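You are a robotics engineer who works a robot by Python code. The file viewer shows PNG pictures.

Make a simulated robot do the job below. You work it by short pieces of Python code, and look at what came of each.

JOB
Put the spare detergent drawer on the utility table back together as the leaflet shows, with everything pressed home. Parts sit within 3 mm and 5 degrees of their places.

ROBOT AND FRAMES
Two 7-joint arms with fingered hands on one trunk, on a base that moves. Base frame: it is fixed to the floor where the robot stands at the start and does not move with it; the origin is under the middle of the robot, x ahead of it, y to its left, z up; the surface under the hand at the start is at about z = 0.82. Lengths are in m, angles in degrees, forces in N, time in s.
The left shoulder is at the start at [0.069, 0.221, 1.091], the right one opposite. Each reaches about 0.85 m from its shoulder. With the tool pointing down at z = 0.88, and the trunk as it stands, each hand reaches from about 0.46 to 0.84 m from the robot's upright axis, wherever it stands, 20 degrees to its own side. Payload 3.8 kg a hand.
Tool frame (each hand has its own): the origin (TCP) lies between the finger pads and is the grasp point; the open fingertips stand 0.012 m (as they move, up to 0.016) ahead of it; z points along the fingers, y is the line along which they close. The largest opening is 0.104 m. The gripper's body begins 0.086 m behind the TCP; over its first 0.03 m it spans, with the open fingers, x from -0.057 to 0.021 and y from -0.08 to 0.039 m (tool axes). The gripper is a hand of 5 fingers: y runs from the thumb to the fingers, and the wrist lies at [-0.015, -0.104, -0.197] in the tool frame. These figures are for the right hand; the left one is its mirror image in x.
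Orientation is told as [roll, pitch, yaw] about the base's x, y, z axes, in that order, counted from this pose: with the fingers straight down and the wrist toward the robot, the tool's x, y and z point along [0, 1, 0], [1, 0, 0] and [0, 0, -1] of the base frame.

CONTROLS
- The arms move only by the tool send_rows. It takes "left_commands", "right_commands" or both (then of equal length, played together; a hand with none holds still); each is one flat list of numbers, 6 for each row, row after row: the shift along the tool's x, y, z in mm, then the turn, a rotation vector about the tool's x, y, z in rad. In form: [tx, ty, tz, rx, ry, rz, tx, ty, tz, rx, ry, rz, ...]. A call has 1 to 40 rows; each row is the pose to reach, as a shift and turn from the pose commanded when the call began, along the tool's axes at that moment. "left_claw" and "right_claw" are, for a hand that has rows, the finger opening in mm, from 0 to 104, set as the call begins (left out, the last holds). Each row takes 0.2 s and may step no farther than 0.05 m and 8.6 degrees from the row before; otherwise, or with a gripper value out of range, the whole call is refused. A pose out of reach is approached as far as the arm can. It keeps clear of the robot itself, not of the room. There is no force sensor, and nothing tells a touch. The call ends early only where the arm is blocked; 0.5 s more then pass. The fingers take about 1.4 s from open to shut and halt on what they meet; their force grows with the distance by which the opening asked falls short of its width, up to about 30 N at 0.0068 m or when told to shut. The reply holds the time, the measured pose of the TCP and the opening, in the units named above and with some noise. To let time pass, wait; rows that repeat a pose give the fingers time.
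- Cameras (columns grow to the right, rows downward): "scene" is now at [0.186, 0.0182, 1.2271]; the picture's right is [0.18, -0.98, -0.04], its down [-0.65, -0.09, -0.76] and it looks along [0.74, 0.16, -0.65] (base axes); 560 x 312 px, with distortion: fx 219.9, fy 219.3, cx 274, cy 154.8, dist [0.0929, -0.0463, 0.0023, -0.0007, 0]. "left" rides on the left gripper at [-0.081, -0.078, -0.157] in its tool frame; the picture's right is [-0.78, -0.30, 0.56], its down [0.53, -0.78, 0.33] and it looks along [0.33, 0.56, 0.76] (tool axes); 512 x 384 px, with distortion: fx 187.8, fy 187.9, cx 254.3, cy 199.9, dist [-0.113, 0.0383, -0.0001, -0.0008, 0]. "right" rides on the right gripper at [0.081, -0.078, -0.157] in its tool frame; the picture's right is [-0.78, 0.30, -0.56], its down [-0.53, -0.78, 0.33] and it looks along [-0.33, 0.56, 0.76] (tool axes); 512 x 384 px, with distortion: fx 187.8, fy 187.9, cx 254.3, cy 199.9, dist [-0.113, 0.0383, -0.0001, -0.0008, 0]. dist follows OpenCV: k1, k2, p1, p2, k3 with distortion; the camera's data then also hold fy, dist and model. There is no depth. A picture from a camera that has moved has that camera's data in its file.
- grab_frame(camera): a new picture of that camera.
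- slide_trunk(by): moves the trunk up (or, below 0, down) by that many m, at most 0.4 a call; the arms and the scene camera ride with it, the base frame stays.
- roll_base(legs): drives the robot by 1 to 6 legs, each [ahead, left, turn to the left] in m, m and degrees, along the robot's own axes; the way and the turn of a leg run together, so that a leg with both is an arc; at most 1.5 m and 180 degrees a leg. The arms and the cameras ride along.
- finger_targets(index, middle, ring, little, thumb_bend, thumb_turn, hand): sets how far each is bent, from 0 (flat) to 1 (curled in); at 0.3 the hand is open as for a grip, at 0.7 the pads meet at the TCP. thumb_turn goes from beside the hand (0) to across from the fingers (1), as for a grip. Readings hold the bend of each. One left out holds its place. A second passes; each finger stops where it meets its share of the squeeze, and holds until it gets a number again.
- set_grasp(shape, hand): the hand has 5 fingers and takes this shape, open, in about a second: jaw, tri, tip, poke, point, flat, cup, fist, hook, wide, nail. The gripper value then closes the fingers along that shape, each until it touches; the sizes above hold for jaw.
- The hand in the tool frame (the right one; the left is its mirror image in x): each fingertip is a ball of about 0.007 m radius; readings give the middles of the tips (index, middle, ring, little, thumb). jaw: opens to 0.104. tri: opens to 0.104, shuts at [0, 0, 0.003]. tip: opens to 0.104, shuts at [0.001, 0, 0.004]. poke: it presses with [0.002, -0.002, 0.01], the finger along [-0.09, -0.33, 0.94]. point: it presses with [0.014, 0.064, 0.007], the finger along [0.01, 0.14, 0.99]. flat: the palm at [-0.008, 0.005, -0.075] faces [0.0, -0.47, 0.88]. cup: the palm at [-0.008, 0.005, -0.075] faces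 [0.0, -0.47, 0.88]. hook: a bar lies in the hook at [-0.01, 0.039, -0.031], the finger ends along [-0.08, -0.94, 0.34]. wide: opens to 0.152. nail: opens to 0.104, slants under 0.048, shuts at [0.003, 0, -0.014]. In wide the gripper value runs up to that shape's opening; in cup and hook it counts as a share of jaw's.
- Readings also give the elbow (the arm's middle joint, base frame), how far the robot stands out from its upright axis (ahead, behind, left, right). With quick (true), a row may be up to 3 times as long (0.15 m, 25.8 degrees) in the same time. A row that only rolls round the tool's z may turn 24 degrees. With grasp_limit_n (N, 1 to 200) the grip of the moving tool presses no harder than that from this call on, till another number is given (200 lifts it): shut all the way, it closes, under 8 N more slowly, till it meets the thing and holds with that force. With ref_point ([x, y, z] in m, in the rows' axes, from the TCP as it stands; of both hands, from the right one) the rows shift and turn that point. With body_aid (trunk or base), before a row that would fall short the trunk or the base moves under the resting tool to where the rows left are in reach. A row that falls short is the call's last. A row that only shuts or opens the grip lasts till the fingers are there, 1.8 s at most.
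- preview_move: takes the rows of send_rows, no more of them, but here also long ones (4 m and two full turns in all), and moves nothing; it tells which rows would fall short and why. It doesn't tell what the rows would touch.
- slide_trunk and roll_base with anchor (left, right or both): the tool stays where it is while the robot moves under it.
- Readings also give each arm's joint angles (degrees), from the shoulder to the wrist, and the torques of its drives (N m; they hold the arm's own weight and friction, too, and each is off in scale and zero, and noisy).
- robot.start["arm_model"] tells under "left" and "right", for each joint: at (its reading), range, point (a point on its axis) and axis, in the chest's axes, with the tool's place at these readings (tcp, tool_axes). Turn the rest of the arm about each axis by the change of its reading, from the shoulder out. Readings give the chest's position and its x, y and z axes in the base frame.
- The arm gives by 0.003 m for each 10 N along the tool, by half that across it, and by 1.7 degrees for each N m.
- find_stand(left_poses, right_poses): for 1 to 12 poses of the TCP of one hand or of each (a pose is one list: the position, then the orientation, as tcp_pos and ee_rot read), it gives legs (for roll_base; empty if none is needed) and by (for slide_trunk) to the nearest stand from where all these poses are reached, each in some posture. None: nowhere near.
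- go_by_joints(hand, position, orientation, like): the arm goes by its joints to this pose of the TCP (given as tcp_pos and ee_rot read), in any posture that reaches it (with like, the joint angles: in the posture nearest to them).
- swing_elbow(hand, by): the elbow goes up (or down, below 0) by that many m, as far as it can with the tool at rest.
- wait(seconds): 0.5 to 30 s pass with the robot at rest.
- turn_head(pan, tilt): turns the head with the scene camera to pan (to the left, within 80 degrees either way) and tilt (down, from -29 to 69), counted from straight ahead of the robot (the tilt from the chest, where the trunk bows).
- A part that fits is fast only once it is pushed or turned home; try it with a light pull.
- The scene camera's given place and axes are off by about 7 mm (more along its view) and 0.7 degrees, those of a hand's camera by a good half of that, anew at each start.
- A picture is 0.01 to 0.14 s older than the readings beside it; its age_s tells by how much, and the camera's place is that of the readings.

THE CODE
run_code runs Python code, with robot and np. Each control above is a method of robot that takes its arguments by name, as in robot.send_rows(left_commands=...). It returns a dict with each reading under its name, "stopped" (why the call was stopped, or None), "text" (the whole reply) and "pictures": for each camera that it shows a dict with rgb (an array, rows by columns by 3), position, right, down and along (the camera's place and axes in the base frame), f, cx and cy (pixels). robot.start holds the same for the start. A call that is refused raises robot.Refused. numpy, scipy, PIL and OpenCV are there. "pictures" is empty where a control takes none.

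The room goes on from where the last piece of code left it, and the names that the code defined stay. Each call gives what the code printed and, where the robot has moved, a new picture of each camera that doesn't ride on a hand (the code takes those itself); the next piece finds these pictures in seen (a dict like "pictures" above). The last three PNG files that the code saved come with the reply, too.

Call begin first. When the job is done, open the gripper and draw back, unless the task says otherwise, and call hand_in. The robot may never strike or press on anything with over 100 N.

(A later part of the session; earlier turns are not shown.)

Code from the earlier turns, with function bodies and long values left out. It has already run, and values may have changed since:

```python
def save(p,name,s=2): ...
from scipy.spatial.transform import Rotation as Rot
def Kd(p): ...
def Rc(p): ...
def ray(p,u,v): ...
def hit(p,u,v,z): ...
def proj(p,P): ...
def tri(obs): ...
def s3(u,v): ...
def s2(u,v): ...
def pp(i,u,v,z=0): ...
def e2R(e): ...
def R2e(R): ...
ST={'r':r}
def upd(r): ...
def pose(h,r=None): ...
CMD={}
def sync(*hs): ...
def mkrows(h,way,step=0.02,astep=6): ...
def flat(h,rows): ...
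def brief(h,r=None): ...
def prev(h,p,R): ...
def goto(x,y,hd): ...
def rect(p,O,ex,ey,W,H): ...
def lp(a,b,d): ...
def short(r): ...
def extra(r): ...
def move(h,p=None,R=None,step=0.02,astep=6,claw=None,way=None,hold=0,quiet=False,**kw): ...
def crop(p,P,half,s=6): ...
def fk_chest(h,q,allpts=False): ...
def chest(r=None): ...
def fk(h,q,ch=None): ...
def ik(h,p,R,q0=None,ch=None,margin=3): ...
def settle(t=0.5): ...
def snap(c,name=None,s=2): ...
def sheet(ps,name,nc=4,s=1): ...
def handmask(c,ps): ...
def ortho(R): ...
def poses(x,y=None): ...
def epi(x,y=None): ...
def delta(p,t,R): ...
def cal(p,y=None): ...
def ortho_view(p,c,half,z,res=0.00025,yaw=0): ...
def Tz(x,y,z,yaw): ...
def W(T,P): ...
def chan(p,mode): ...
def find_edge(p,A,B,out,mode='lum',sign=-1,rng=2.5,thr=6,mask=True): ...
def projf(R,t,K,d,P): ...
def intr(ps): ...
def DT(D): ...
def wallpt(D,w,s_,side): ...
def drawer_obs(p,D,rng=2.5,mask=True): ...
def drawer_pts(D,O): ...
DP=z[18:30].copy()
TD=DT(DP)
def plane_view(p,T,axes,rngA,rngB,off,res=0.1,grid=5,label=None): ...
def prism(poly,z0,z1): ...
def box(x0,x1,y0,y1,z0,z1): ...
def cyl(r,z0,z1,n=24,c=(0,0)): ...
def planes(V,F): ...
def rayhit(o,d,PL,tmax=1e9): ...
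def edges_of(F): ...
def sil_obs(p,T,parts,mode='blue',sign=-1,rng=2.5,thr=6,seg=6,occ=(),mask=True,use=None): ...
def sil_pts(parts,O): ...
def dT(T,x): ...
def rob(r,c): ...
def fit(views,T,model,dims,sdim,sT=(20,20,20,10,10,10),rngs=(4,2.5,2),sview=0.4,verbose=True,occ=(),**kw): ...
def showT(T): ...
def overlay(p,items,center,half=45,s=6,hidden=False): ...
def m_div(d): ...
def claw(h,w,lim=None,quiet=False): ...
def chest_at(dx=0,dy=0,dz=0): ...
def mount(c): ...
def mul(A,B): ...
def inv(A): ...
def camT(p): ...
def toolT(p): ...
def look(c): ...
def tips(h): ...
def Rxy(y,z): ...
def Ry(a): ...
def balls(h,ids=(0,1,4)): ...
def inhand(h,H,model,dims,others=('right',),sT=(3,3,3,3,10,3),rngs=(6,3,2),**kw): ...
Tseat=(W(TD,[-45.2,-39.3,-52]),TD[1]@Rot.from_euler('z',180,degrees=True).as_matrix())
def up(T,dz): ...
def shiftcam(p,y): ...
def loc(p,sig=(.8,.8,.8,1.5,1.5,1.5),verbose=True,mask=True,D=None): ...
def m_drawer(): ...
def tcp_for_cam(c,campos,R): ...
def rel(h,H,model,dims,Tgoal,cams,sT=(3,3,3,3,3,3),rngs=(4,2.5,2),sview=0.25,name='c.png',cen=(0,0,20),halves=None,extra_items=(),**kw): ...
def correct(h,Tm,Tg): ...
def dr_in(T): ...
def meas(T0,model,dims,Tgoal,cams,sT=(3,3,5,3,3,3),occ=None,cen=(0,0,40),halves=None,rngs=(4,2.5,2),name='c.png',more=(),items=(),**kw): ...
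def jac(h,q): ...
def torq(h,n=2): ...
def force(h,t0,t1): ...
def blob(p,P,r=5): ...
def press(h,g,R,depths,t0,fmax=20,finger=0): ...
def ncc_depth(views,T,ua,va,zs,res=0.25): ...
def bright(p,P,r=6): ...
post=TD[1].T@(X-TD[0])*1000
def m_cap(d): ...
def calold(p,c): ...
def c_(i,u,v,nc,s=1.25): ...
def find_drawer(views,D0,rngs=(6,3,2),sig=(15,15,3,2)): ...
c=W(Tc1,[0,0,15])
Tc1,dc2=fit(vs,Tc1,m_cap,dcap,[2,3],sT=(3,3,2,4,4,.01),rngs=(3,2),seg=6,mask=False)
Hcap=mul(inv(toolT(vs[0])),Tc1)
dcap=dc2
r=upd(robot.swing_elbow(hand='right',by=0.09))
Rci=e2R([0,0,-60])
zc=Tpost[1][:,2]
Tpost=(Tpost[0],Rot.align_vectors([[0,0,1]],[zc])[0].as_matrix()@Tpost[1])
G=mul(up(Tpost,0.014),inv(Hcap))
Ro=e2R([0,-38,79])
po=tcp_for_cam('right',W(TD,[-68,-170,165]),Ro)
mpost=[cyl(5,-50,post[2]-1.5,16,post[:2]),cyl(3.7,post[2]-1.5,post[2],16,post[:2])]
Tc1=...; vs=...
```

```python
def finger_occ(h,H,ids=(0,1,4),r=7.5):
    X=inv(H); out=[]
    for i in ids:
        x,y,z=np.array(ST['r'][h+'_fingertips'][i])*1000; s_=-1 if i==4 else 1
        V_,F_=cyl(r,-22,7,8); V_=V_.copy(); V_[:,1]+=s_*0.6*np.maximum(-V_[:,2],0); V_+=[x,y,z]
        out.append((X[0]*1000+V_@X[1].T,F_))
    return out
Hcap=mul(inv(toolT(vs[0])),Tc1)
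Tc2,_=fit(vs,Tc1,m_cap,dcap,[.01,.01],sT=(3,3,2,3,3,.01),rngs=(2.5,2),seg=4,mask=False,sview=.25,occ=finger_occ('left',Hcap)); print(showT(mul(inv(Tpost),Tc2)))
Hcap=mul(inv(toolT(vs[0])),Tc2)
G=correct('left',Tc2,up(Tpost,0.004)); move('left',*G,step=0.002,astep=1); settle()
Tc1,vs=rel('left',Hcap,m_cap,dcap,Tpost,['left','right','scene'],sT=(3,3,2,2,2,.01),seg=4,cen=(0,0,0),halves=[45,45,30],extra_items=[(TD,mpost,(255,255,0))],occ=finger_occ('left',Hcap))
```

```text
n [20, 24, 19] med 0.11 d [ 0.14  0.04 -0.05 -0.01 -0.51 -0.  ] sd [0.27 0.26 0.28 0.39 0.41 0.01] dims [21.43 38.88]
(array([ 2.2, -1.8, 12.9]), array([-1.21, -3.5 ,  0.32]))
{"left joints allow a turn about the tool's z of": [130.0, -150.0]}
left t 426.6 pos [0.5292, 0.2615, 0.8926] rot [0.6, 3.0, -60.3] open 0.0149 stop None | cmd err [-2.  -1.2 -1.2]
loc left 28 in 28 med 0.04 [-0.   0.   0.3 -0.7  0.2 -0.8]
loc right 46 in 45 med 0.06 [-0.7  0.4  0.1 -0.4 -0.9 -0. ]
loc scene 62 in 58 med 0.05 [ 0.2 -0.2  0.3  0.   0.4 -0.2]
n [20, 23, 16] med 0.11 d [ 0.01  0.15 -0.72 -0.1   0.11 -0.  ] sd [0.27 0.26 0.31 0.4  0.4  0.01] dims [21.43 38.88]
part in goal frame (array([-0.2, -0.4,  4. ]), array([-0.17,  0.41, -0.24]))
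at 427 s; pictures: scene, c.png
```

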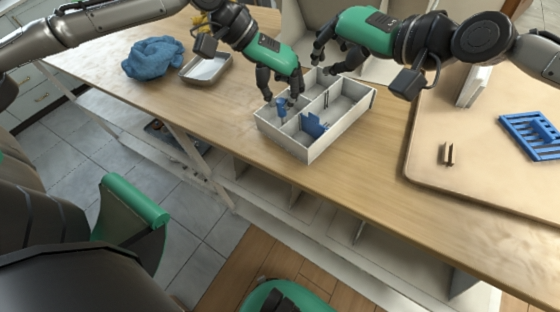

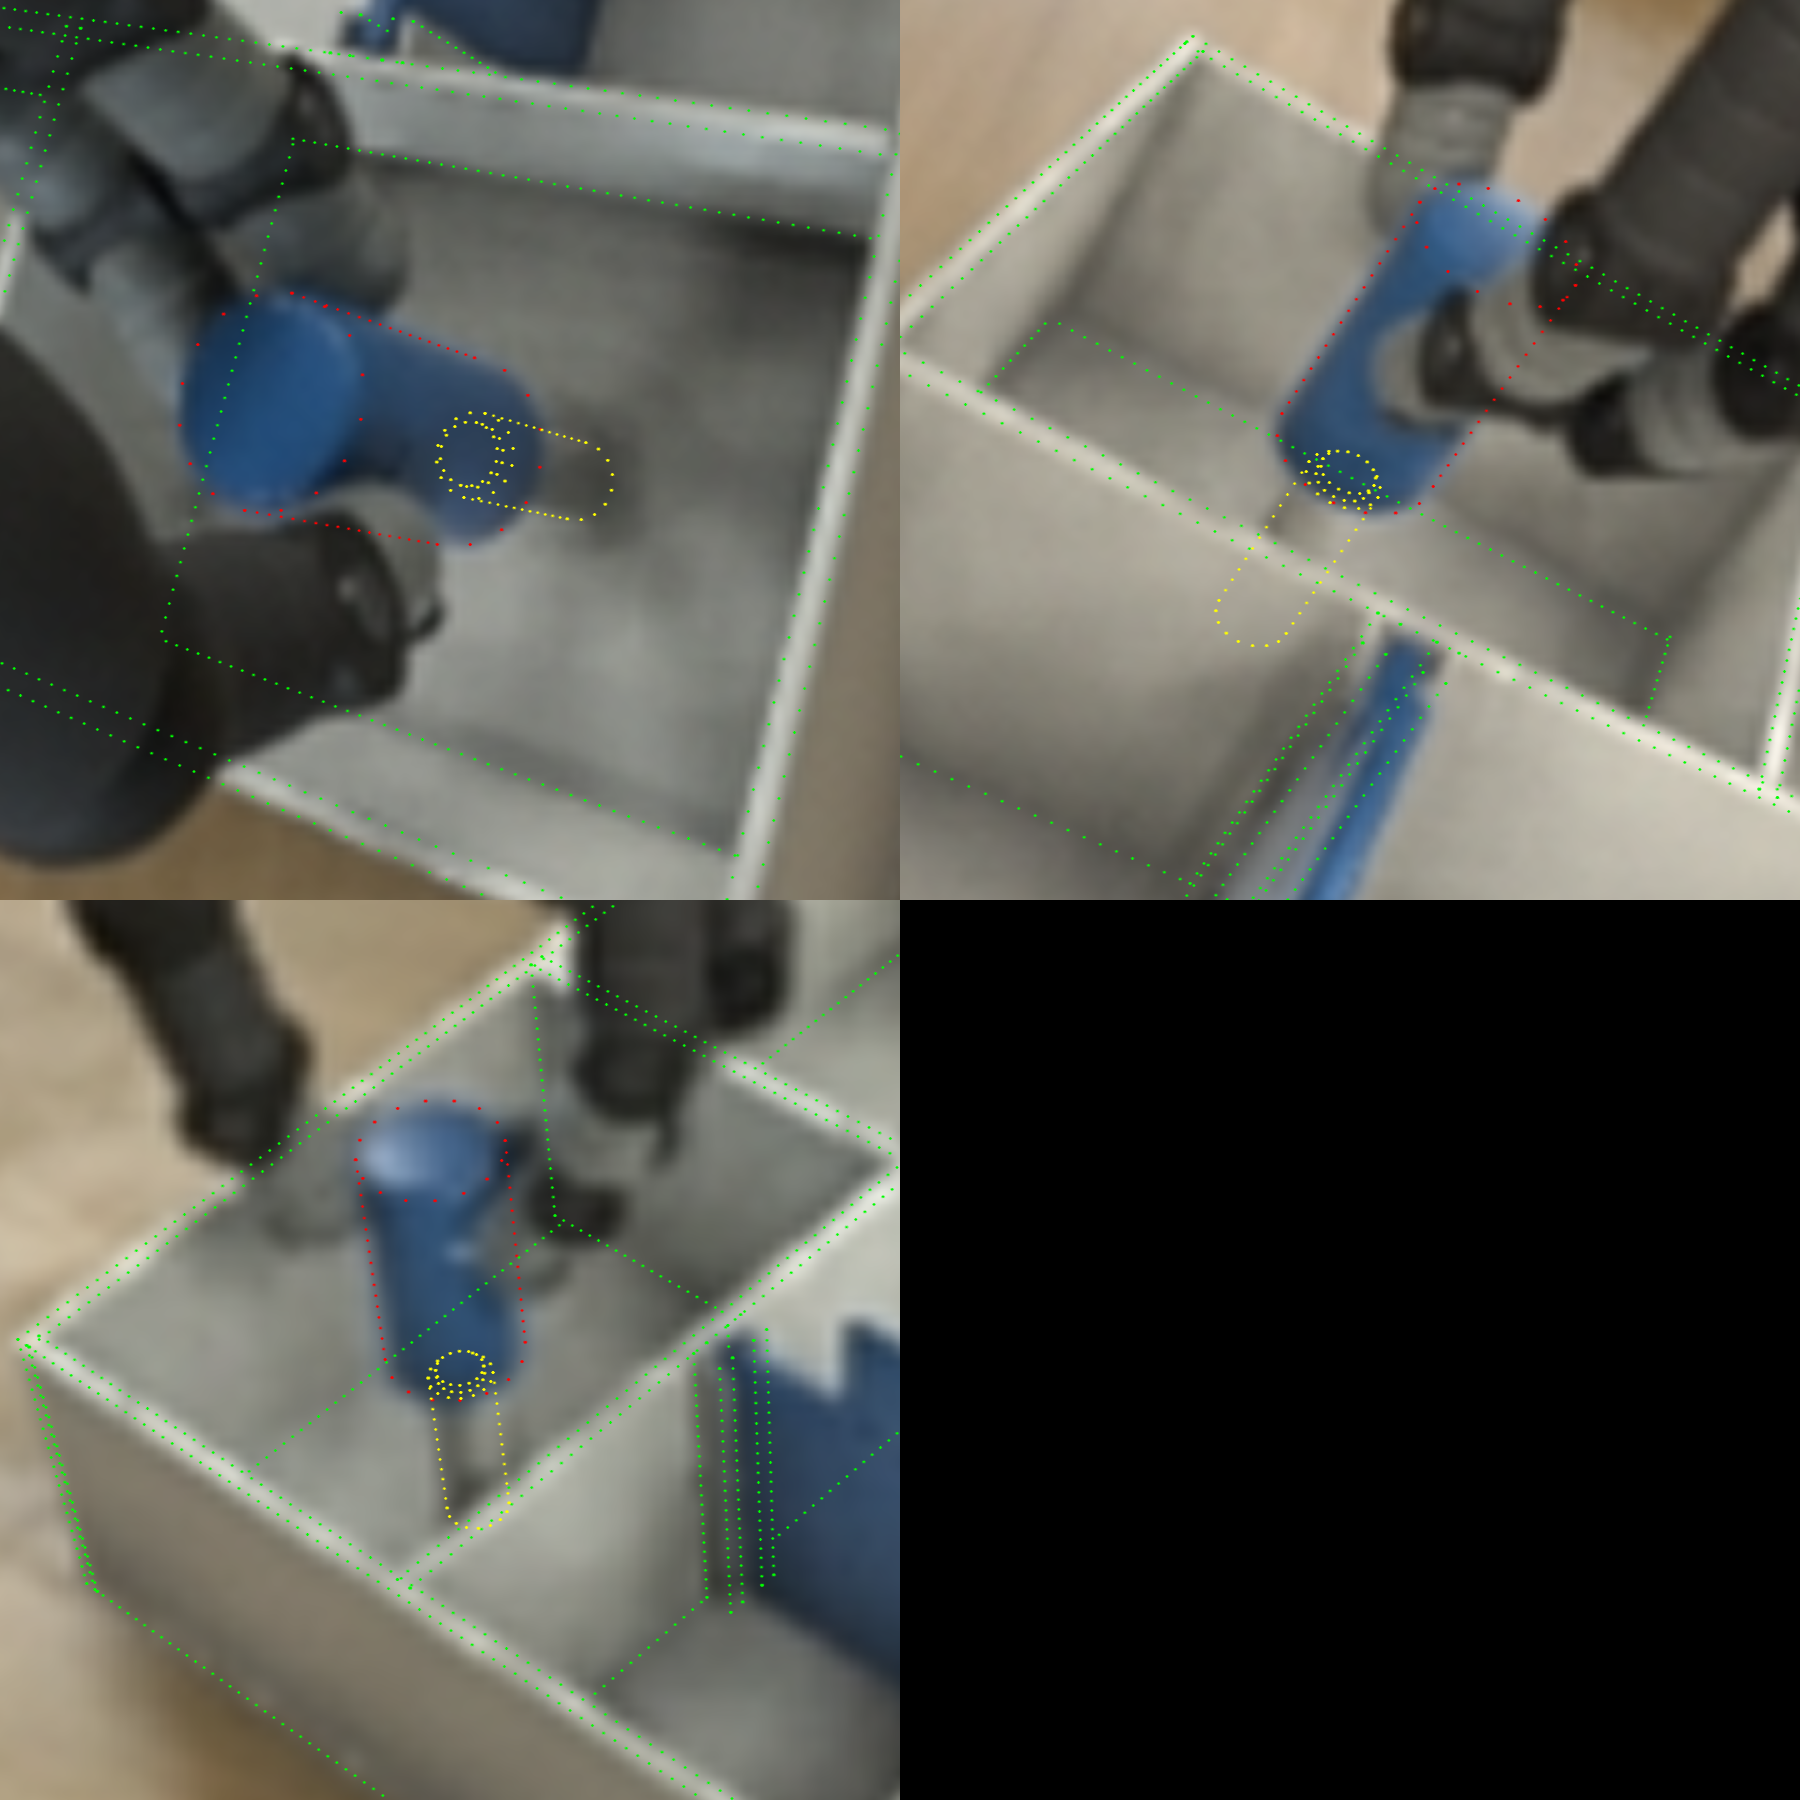

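```python
G=correct('left',Tc1,Tpost); t0=torq('left',3)
press('left',G[0],G[1],[0,3,7,12,18],t0,fmax=4)
Tc1,vs=rel('left',Hcap,m_cap,dcap,Tpost,['left','right','scene'],sT=(3,3,2,2,2,.01),seg=4,cen=(0,0,15),halves=[45,45,30],extra_items=[(TD,mpost,(255,255,0))],occ=finger_occ('left',Hcap)+dr_in(up(Tpost,-0.018))[:6])
```

```text
0 lag [-0.7 -0.9 -0.1] F [ 0.2 -0.3 -0.3] tip [-9.1 12.9  4.2]
3 lag [-2.2 -2.1 -0.8] F [ 0.1 -0.1 -0.3] tip [-9.3 14.3  5. ]
7 lag [-0.1 -1.  -0.4] F [0.1 0.2 0.3] tip [-9.  14.1  4.2]
12 lag [-1.8 -0.7 -0.3] F [ 0.2 -0.   0.1] tip [-9.1 13.5  3.7]
18 lag [-0.   0.1 -1. ] F [-0.   0.4 -0.3] tip [-9.1 13.5  3.7]
loc left 27 in 27 med 0.05 [-0.1 -0.4 -0.7  0.3  0.8 -0.3]
loc right 46 in 45 med 0.06 [-0.7  0.4 -0.  -0.4 -0.8 -0.2]
loc scene 57 in 54 med 0.06 [ 0.2 -0.2  0.3  0.1  0.5 -0.3]
n [21, 13, 11] med 0.1 d [ 0.21 -0.55 -1.16 -1.31  0.86 -0.  ] sd [0.27 0.27 0.32 0.43 0.39 0.01] dims [21.43 38.88]
part in goal frame (array([ -0.5,  -0.2, -18.1]), array([-1.22,  0.65, -0.18]))
at 440 s; pictures: scene, c.png
```

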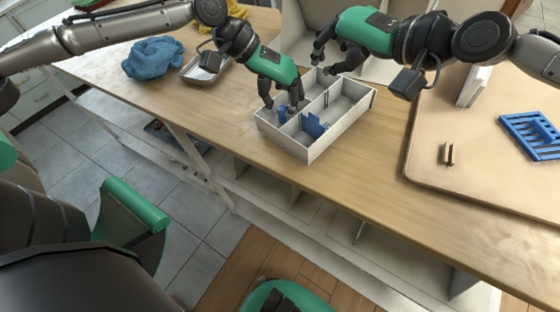

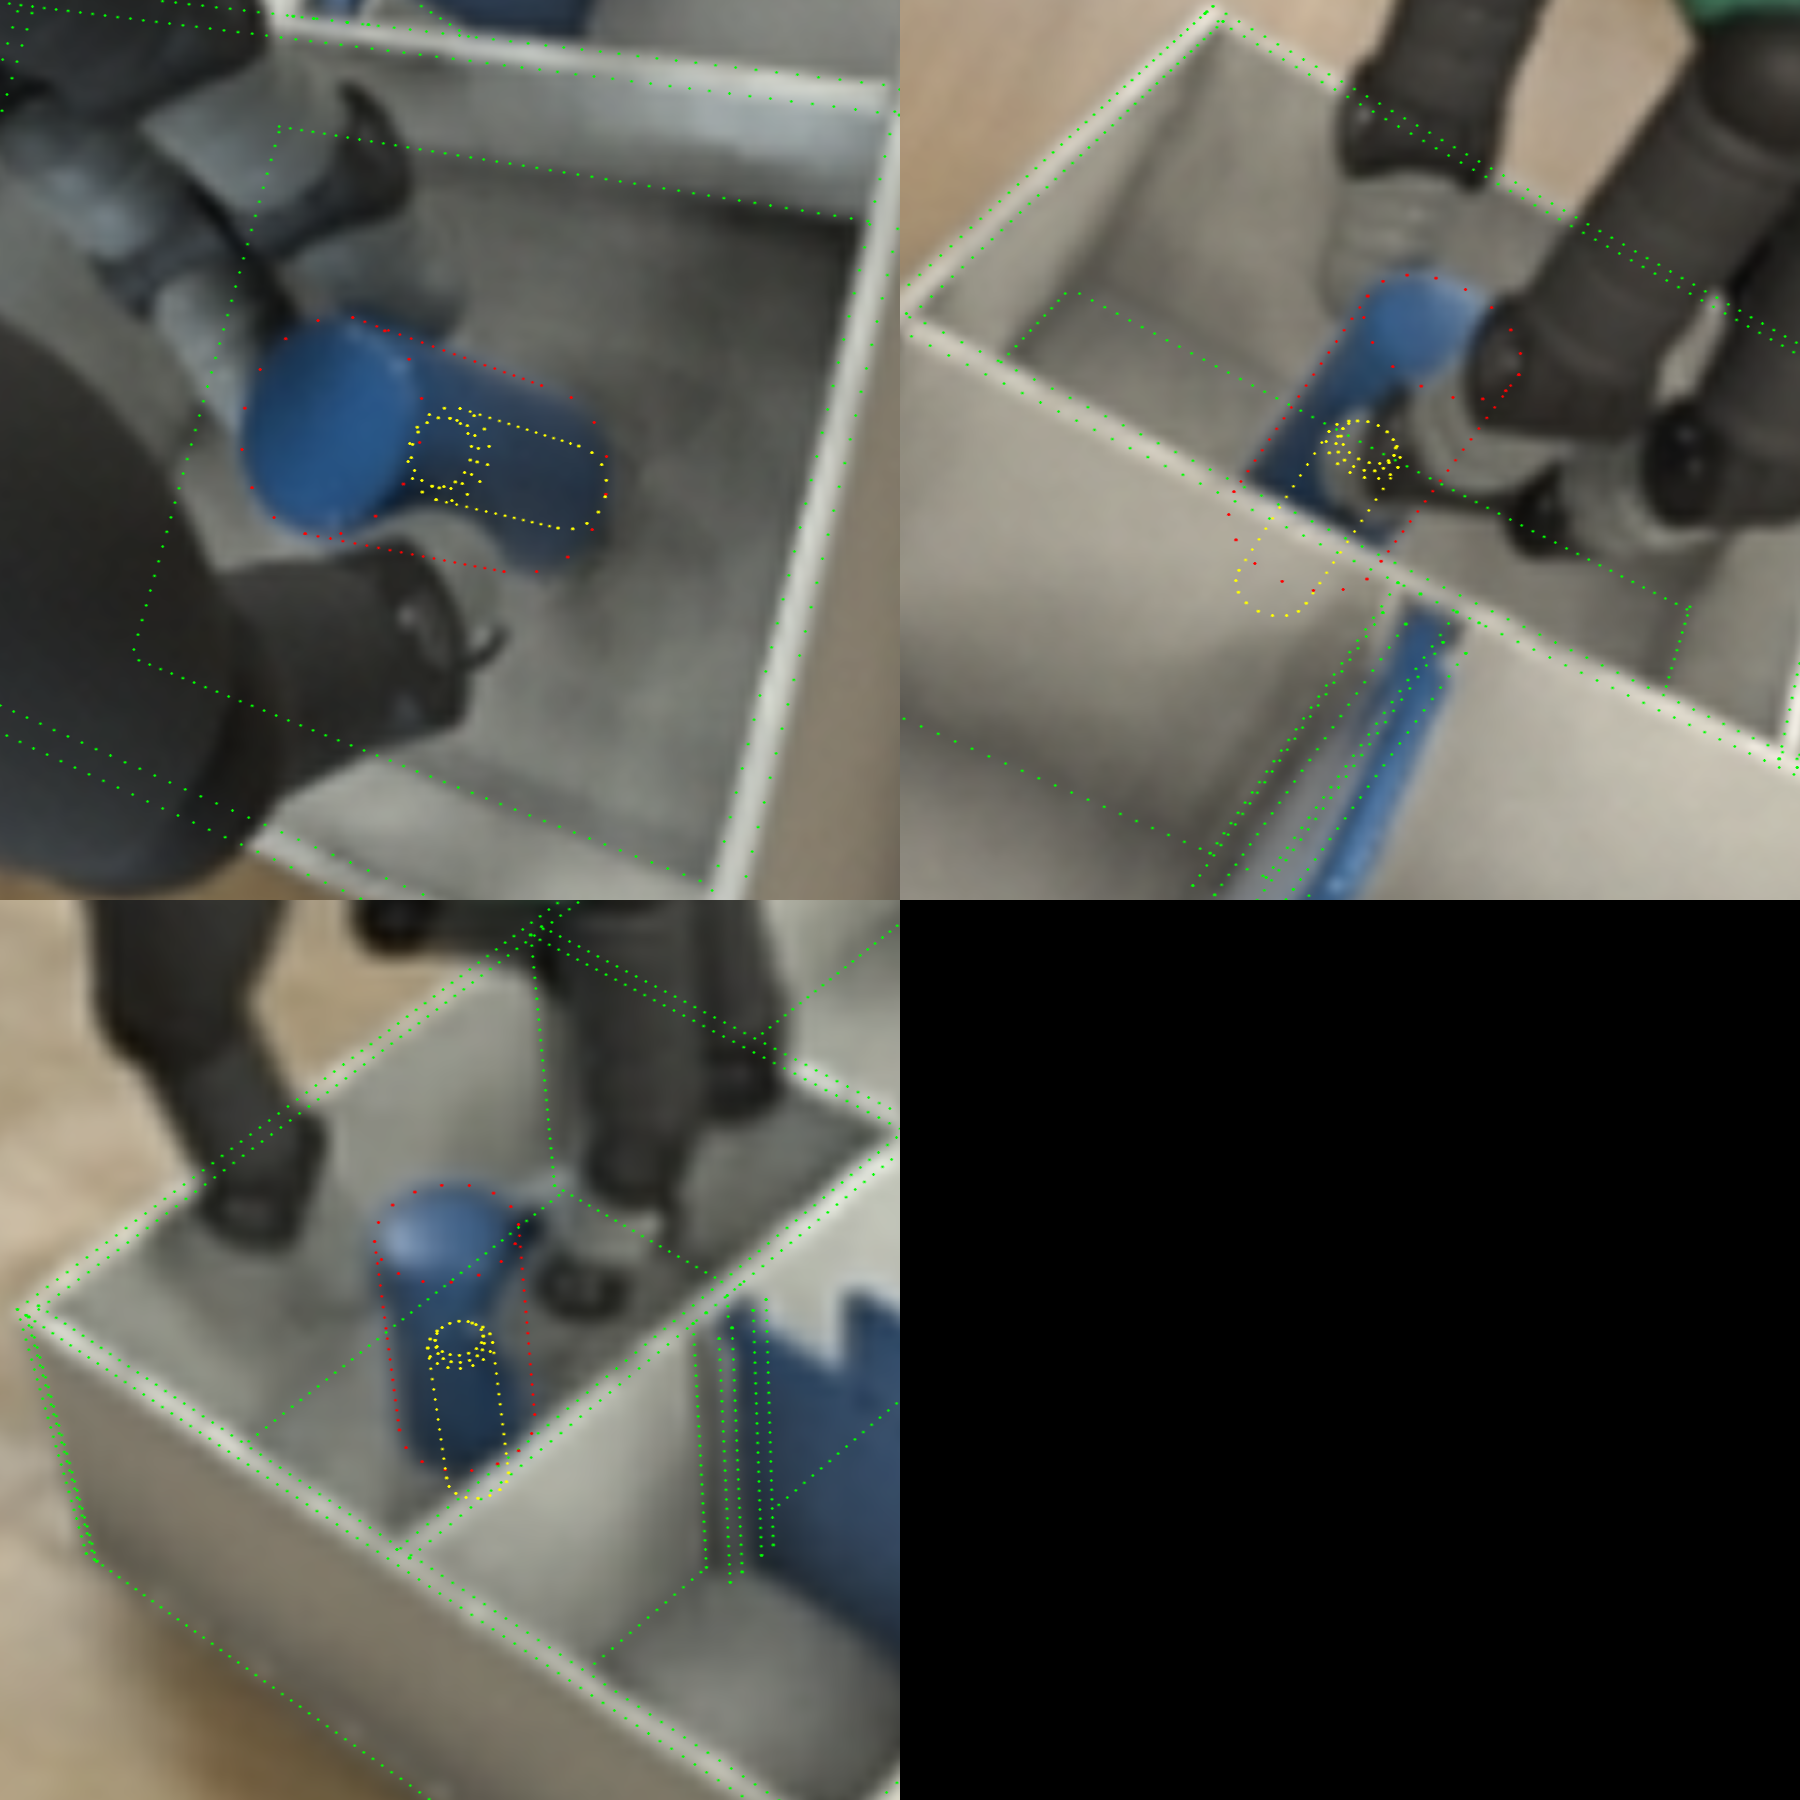

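```python
press('left',G[0],G[1],[22],t0,fmax=4)
claw('left',26)
move('left',G[0]+[0,0,0.035],G[1],step=0.006); settle()
TcapS=up(Tpost,-0.0303)
Tc1,vs=meas(up(TcapS,0.002),m_cap,dcap,TcapS,['left','right','scene'],sT=(2,2,6,1,1,.01),seg=4,cen=(0,0,25),rngs=(5,3,2),halves=[45,45,30])
upd(robot.set_grasp(shape='poke',hand='left')); settle(); print(ST['r']['left_fingertips'])
```

```text
22 lag [-0.9 -0.8  0. ] F [-0.2  0.2 -0. ] tip [-9.1 13.5  3.7]
tri 26 0.0247 [0.6, 0.6, 0.95, 0.96, 0.6, 1.0] [[-9.5, 19.5, 4.1], [8.5, 20.0, 3.9], [25.0, -7.5, -55.6], [36.0, -8.0, -62.3], [0.0, -21.1, 3.2]]
{"left joints allow a turn about the tool's z of": [150.0, -180.0]}
left t 446.3 pos [0.5315, 0.2619, 0.9247] rot [0.7, 2.5, -60.1] open 0.0247 stop None | cmd err [-0.  -0.9 -0.1]
loc left 29 in 29 med 0.07 [ 0.8 -0.3 -0.8  0.6  0.8  0.2]
loc right 50 in 49 med 0.06 [-0.8  0.3  0.1 -0.8 -1.1 -0.5]
loc scene 59 in 58 med 0.05 [ 0.2 -0.2  0.3  0.1  0.6 -0.5]
n [16, 20, 10] med 0.12 d [-0.36  0.18 -1.84  0.42  0.06  0.  ] sd [0.32 0.32 0.38 0.48 0.48 0.01] dims [21.43 38.88]
part in goal frame (array([-0.4,  0.2,  0.2]), array([0.42, 0.06, 0.  ]))
[[-0.0034, -0.0007, 0.0027], [0.0087, -0.0027, -0.0471], [0.0249, -0.0068, -0.0554], [0.0365, -0.0088, -0.0628], [-0.0068, -0.0035, -0.0413]]
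at 449 s; pictures: scene, c.png
```

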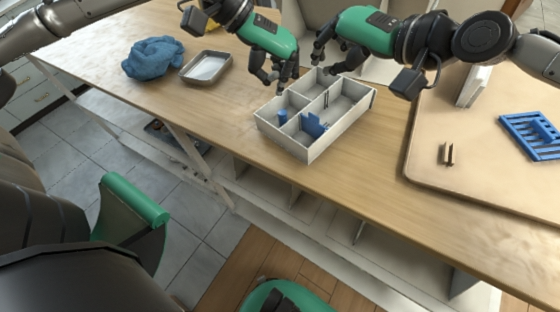

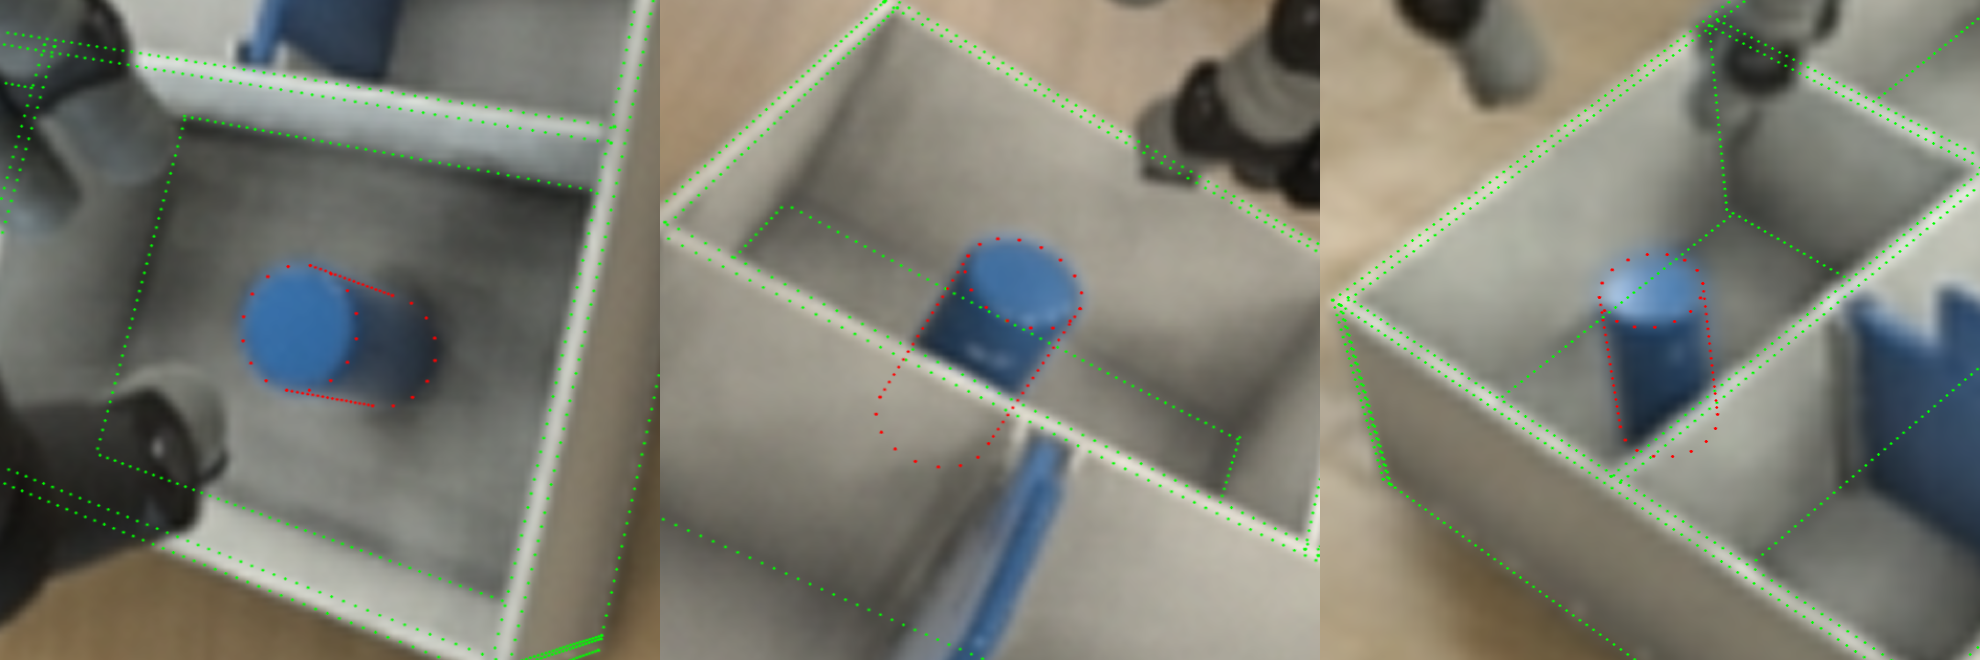

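```python
Rp=e2R([0,-18,-60]); top=W(Tc1,[0,0,dcap[1]]); ball=np.array([-0.0025,0.0005,0.0032])
g=top+[0,0,0.007]-Rp@ball
move('left',g+[0,0,0.03],Rp,step=0.008,astep=4); move('left',g+[0,0,0.005],Rp,step=0.005); t0=torq('left',3)
press('left',g,Rp,[0,2,4,6,8,10],t0,fmax=19)
pr=loc(look('right')); p=loc(look('left'))
move('left',g+[0,0,0.005],Rp,step=0.003,quiet=True); move('left',g+[0,0,0.06],Rp,step=0.012); settle()
Tc1,vs=meas(TcapS,m_cap,dcap,TcapS,['left','right','scene'],sT=(2,2,6,1,1,.01),seg=4,cen=(0,0,25),rngs=(3,2),halves=[45,45,30])
sheet([crop(v,top,40,8)[0] for v in (p,pr)],'c2.png',2)
```

```text
{"left joints allow a turn about the tool's z of": [150.0, -180.0]}
left t 450.6 pos [0.5302, 0.2647, 0.9011] rot [-0.2, -18.0, -60.2] open 0.0 stop None | cmd err [-1.1  0.4 -2.4]
{"left joints allow a turn about the tool's z of": [150.0, -30.0]}
left t 452.0 pos [0.5289, 0.2631, 0.8764] rot [-0.3, -17.8, -60.2] open 0.0 stop None | cmd err [-2.4 -1.2 -2.1]
0 lag [-1.8 -1.3 -0.3] F [ 0.7  0.7 -4.9] tip [-2.1 -0.2  4.1]
2 lag [-1.1 -0.6  1.5] F [-0.1  1.1 -6.7] tip [-2.1 -0.2  4.1]
4 lag [-1.6 -0.2  4.6] F [  1.7  -1.8 -10.6] tip [-2.3  1.9  4. ]
6 lag [-1.2 -0.3  6.4] F [  2.9  -3.  -13.2] tip [-2.1  4.   4. ]
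8 lag [-1.1 -0.4  8.3] F [  1.9  -1.7 -16.1] tip [-1.5  2.8  4. ]
10 lag [-1.2 -0.5 10.2] F [  2.3  -1.8 -20.2] tip [-1.5  2.8  4. ]
loc right 47 in 47 med 0.05 [-1.  -0.6  0.4 -0.7 -1.   0.6]
loc left 23 in 23 med 0.06 [ 0.9  0.5 -0.8  0.2  0.5 -0.1]
{"left joints allow a turn about the tool's z of": [150.0, -180.0]}
left t 467.4 pos [0.5297, 0.2628, 0.9316] rot [0.1, -17.9, -60.2] open 0.0 stop None | cmd err [-1.6 -1.5 -1.9]
loc left 30 in 29 med 0.06 [ 0.5  0.6 -1.  -0.4  0.5 -0.4]
loc right 51 in 50 med 0.05 [-0.4 -0.5  0.5 -0.3 -0.6 -0.1]
loc scene 64 in 62 med 0.05 [-0.4 -0.   0.2 -0.2 -0.5 -0.4]
n [34, 19, 9] med 0.11 d [ 0.11 -0.39  1.39  0.27 -0.19  0.  ] sd [0.28 0.29 0.31 0.44 0.44 0.01] dims [21.43 38.88]
part in goal frame (array([ 0.1, -0.4,  1.4]), array([ 0.27, -0.19, -0.  ]))
at 468 s; pictures: scene, c.png, c2.png
```

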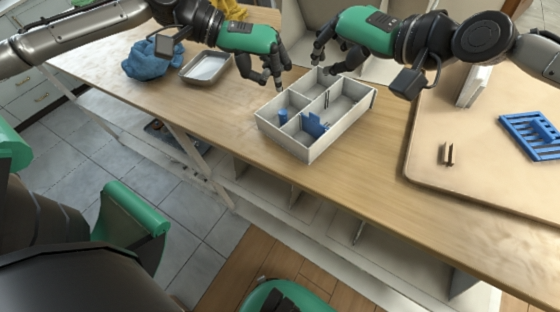

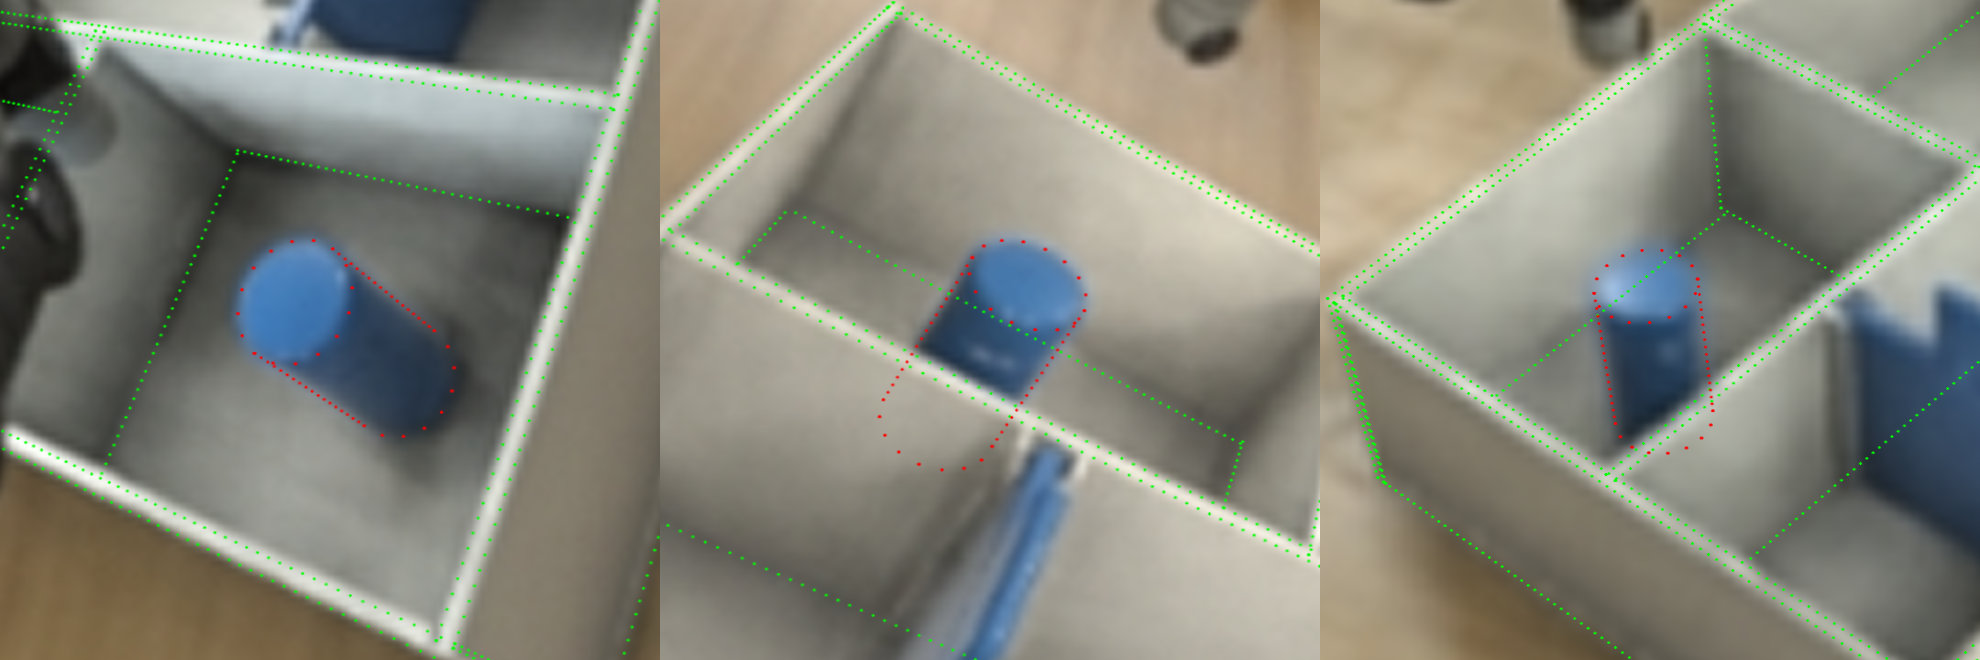

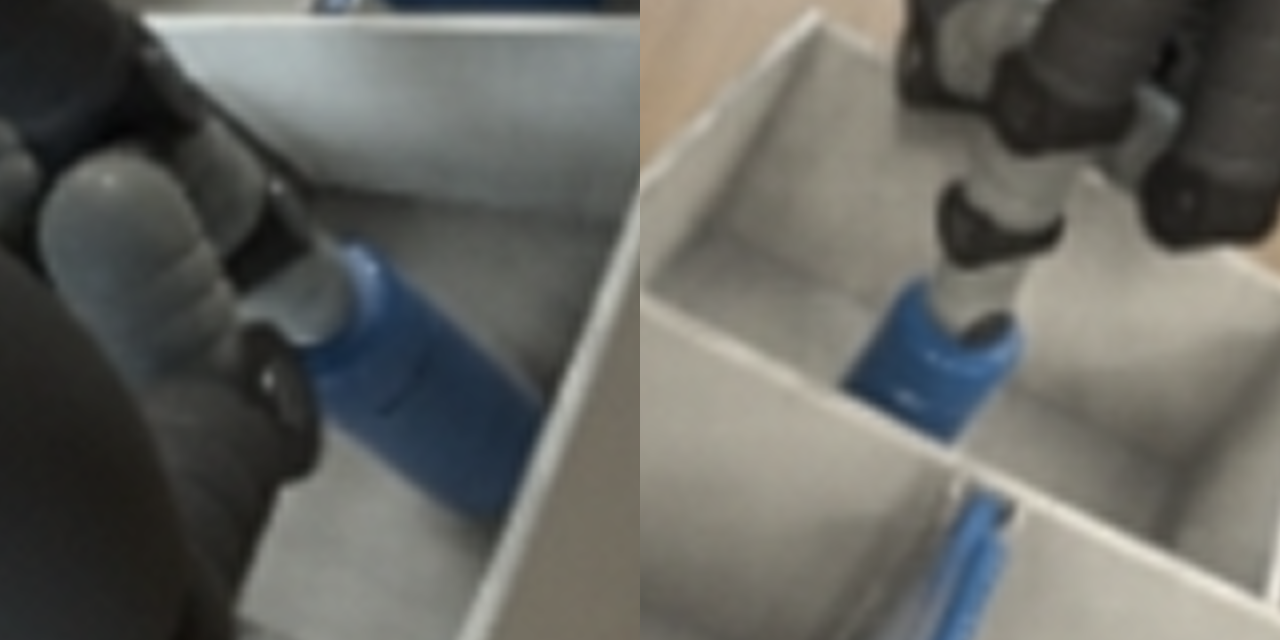

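```python
upd(robot.set_grasp(shape='tri',hand='left')); claw('left',28)
Rci=e2R([0,0,-60]); top=W(Tc1,[0,0,dcap[1]]); gc=top+[0,0,-0.0025]+Rci@np.array([0,-0.0006,0])+[0.001,0.001,0.001]
move('left',gc+[0,0,0.03],Rci,step=0.008,astep=4); settle()
p=loc(look('left')); e=toolT(p)[0]-(top+[0,0,0.0275]+Rci@np.array([0,-0.0006,0])); print(e); gc=gc-e
move('left',gc,Rci,step=0.004); claw('left',0,lim=6); t0=torq('left',3)
A0=[look(c) for c in ('left','right','scene')]
press('left',gc,Rci,[-1,-2,-3.5],t0,fmax=5)
A1=[look(c) for c in ('left','right','scene')]
for v in A0+A1: loc(v,sig=(3,3,3,10,10,10))
sheet([crop(v,top,h_,int(330/h_))[0] for v,h_ in zip(A0+A1,[55,55,33]*2)],'c.png',3)
```

```text
tri 28 0.0298 [0.59, 0.59, 0.95, 0.96, 0.58, 1.0] [[-8.6, 21.3, 4.1], [8.7, 21.3, 4.4], [25.1, -7.3, -56.5], [36.5, -7.7, -62.2], [0.0, -21.6, 2.7]]
{"left joints allow a turn about the tool's z of": [130.0, -160.0]}
left t 473.1 pos [0.5303, 0.2619, 0.8917] rot [-0.1, 0.1, -60.1] open 0.0298 stop None | cmd err [ 0.1 -1.  -1.7]
loc left 27 in 27 med 0.07 [ 1.2  0.4 -1.3  0.2  1.   0. ]
[-0.0007  0.001   0.0007]
{"left joints allow a turn about the tool's z of": [110.0, -150.0]}
left t 475.5 pos [0.5309, 0.2607, 0.8619] rot [0.0, 0.0, -60.1] open 0.0298 stop None | cmd err [ 0.  -1.2 -0.8]
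tri 0 0.0167 [0.65, 0.64, 1.0, 1.0, 0.63, 1.0] [[-8.0, 14.0, 5.0], [8.7, 14.4, 4.0], [24.8, -6.2, -63.5], [37.0, -6.3, -68.4], [-0.5, -15.4, 3.5]]
-1 lag [-1.3 -0.8 -2.8] F [0.3 0.5 1.9] tip [-9.6 13.1  3.7]
-2 lag [-0.5 -1.4 -1.6] F [ 0.4 -0.1  2.6] tip [-9.6 13.1  3.7]
-3.5 lag [-1.1 -0.5 -2.5] F [0.  0.3 2.9] tip [-9.6 13.1  3.7]
loc left 26 in 26 med 0.05 [-0.9  0.2 -1.6  0.9  3.6 -0.4]
loc right 46 in 45 med 0.05 [-0.  -0.6  0.7 -2.4 -0.6  0.1]
loc scene 57 in 50 med 0.05 [-1.3  0.2  1.2  1.3  1.6  0.9]
loc left 17 in 17 med 0.05 [ 0.8  2.7  1.3  4.6 -6.  15.4]
loc right 46 in 45 med 0.07 [ -4.5  -0.4   0.6  -2.6   6.2 -15. ]
loc scene 57 in 49 med 0.08 [-4.6  5.4  1.1  6.2  8.5 -6.2]
at 484 s; pictures: scene, c.png
```

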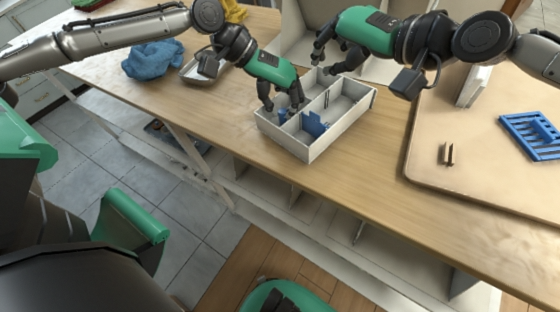

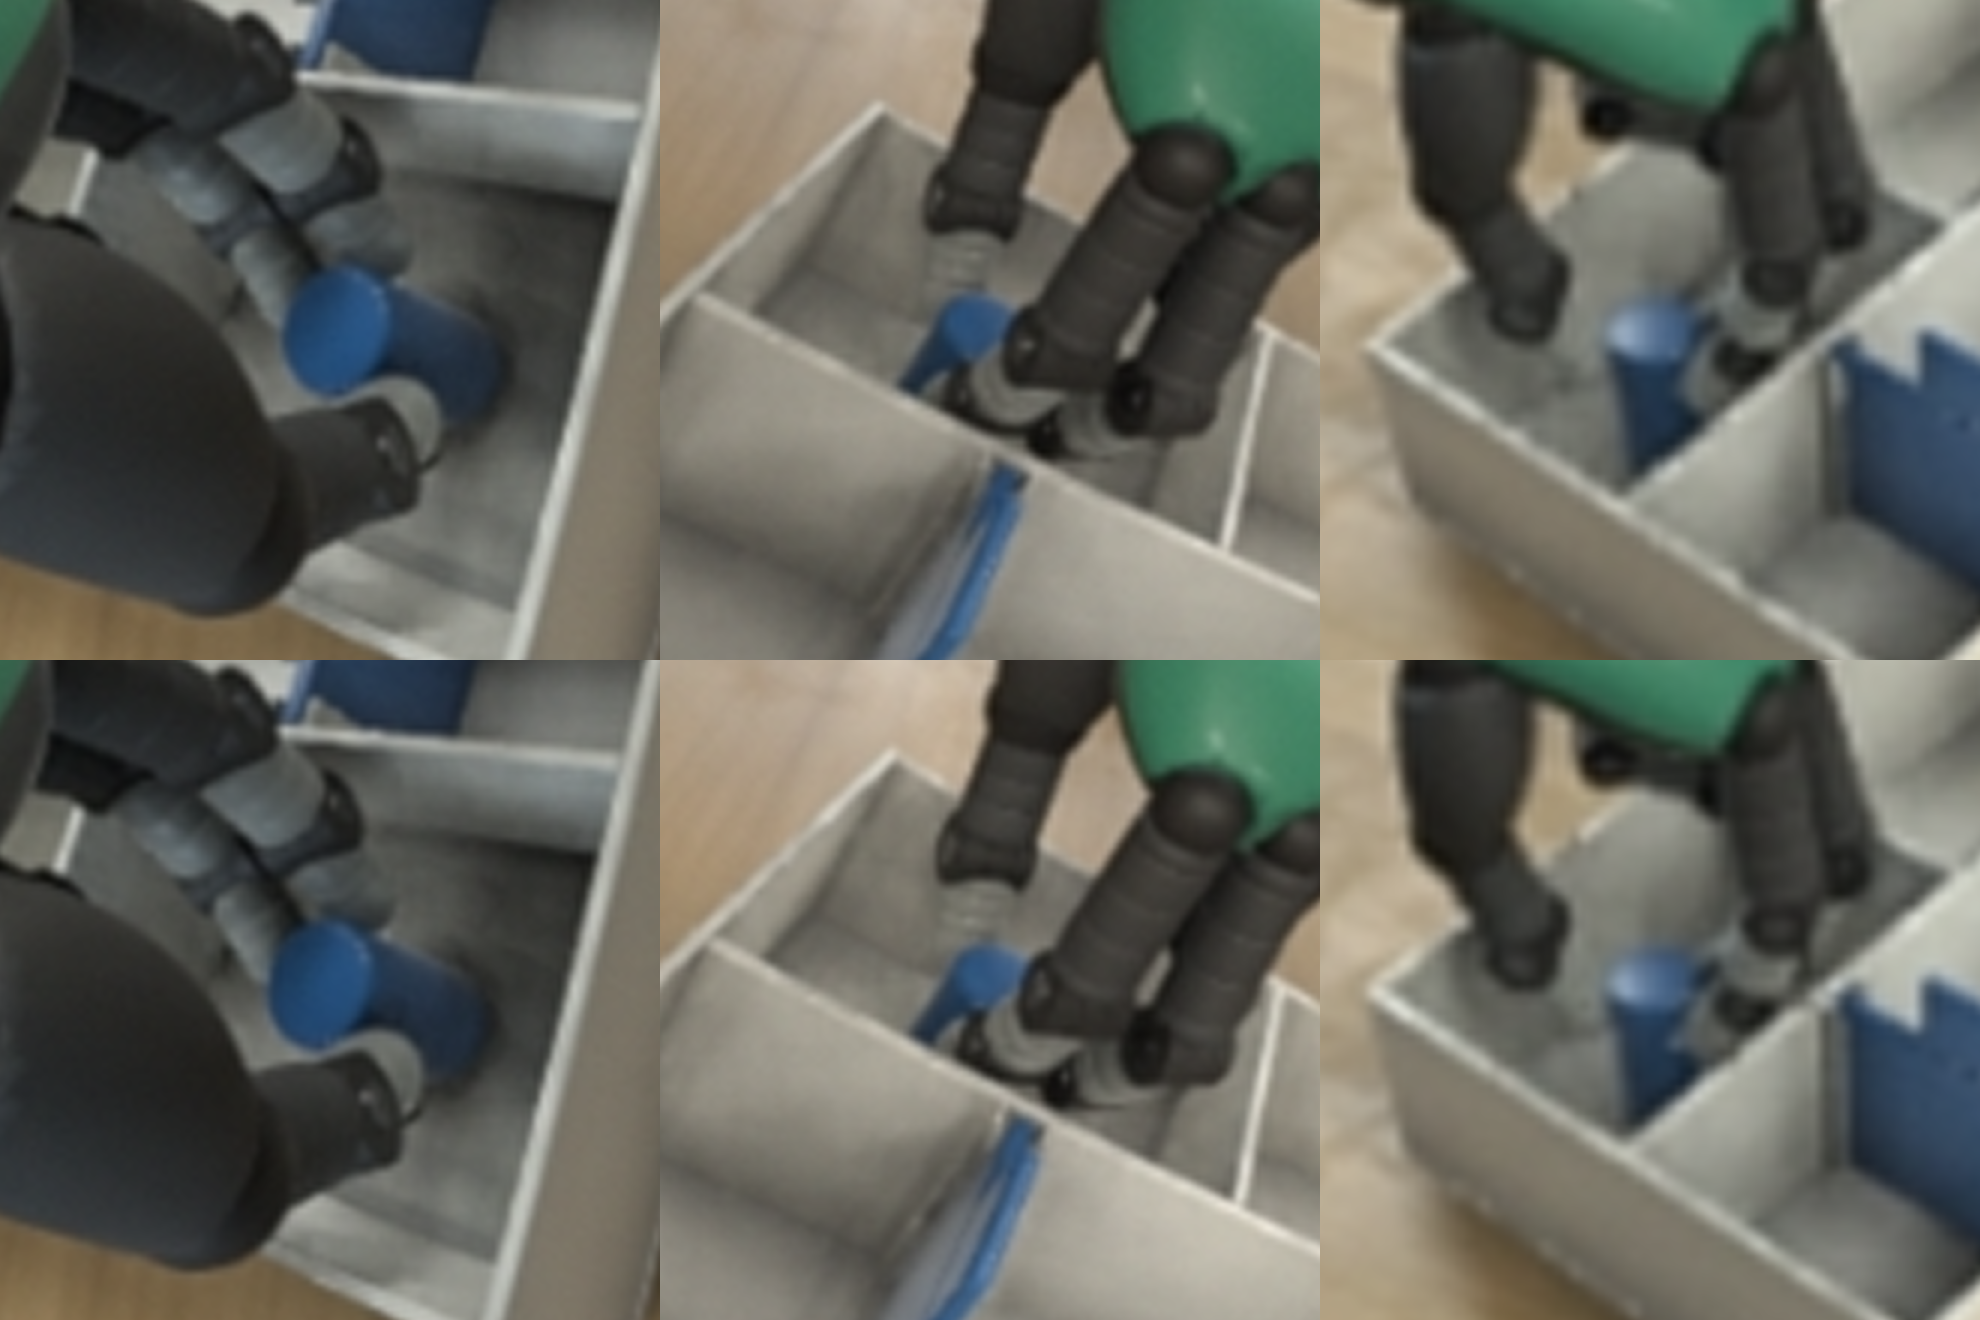

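```python
move('left',gc,Rci,step=0.001); claw('left',28); move('left',gc+[0,0,0.07],Rci,step=0.008)
move('right',CMD['right'][0]+[0.02,-0.06,0.0],step=0.015)
upd(robot.set_grasp(shape='tip',hand='left')); claw('left',40)
Rp=e2R([0,0,-101]); gt=W(Tseat,[0,0,1.5+59.5+3.3])+Rp@np.array([0,0.0005,0])
move('left',gt+[0,0,0.05],Rp,step=0.015); move('left',gt+[0,0,0.025],Rp,step=0.008); settle()
vs=[look(c) for c in ('left','right','scene')]; D1=find_drawer(vs,DP)
p=loc(vs[0]); e=toolT(p)[0]-(gt+[0,0,0.025]); print(e); gt=gt-e
move('left',gt,Rp,step=0.005,claw=36); settle()
vs=[look(c) for c in ('left','right','scene')]
sheet([crop(v,gt,h_,int(330/h_))[0] for v,h_ in zip(vs,[55,55,33])],'c.png',3)
```

```text
{"left joints allow a turn about the tool's z of": [110.0, -150.0]}
left t 485.4 pos [0.5303, 0.2599, 0.8624] rot [0.0, 0.0, -60.1] open 0.017 stop None | cmd err [-0.6 -2.  -0.3]
tri 28 0.0279 [0.6, 0.59, 0.95, 0.96, 0.59, 1.0] [[-7.9, 20.6, 4.4], [8.0, 21.1, 4.8], [25.0, -7.0, -56.9], [36.9, -8.5, -62.1], [0.2, -21.7, 2.8]]
{"left joints allow a turn about the tool's z of": [150.0, -180.0]}
left t 489.8 pos [0.531, 0.2613, 0.9323] rot [0.0, 0.0, -60.1] open 0.0279 stop None | cmd err [ 0.1 -0.6 -0.4]
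{"right joints allow a turn about the tool's z of": [10.0, -140.0]}
right t 491.2 pos [0.611, 0.137, 0.9614] rot [-0.1, -38.2, 79.2] open 0.0102 stop None | cmd err [ 0.2 -0.6 -0.1]
tip 40 0.0402 [0.54, 0.93, 0.95, 0.96, 0.54, 1.0] [[-0.4, 28.3, 4.4], [9.5, -4.2, -46.9], [24.3, -6.9, -55.7], [35.9, -7.9, -61.1], [0.2, -27.9, 2.8]]
{"left joints allow a turn about the tool's z of": [130.0, -210.0]}
left t 496.6 pos [0.5286, 0.1809, 0.9348] rot [-0.1, 0.2, -101.2] open 0.0402 stop None | cmd err [-0.7 -0.3 -2.1]
{"left joints allow a turn about the tool's z of": [90.0, -210.0]}
left t 497.8 pos [0.5285, 0.1797, 0.9115] rot [-0.1, 0.2, -101.2] open 0.0402 stop None | cmd err [-0.8 -1.5 -0.4]
drawer [37, 42, 51] med 0.06 shift [ 0.73 -0.91  0.11  0.22]
loc left 37 in 36 med 0.05 [ 0.8 -0.1 -1.1  0.1  0.5  1.8]
[-0.0023 -0.0001 -0.0001]
{"left joints allow a turn about the tool's z of": [70.0, -200.0]}
left t 499.6 pos [0.5308, 0.1786, 0.8862] rot [-0.1, 0.2, -101.2] open 0.0392 stop None | cmd err [-0.9 -2.7 -0.8]
at 500 s; pictures: scene, c.png
```

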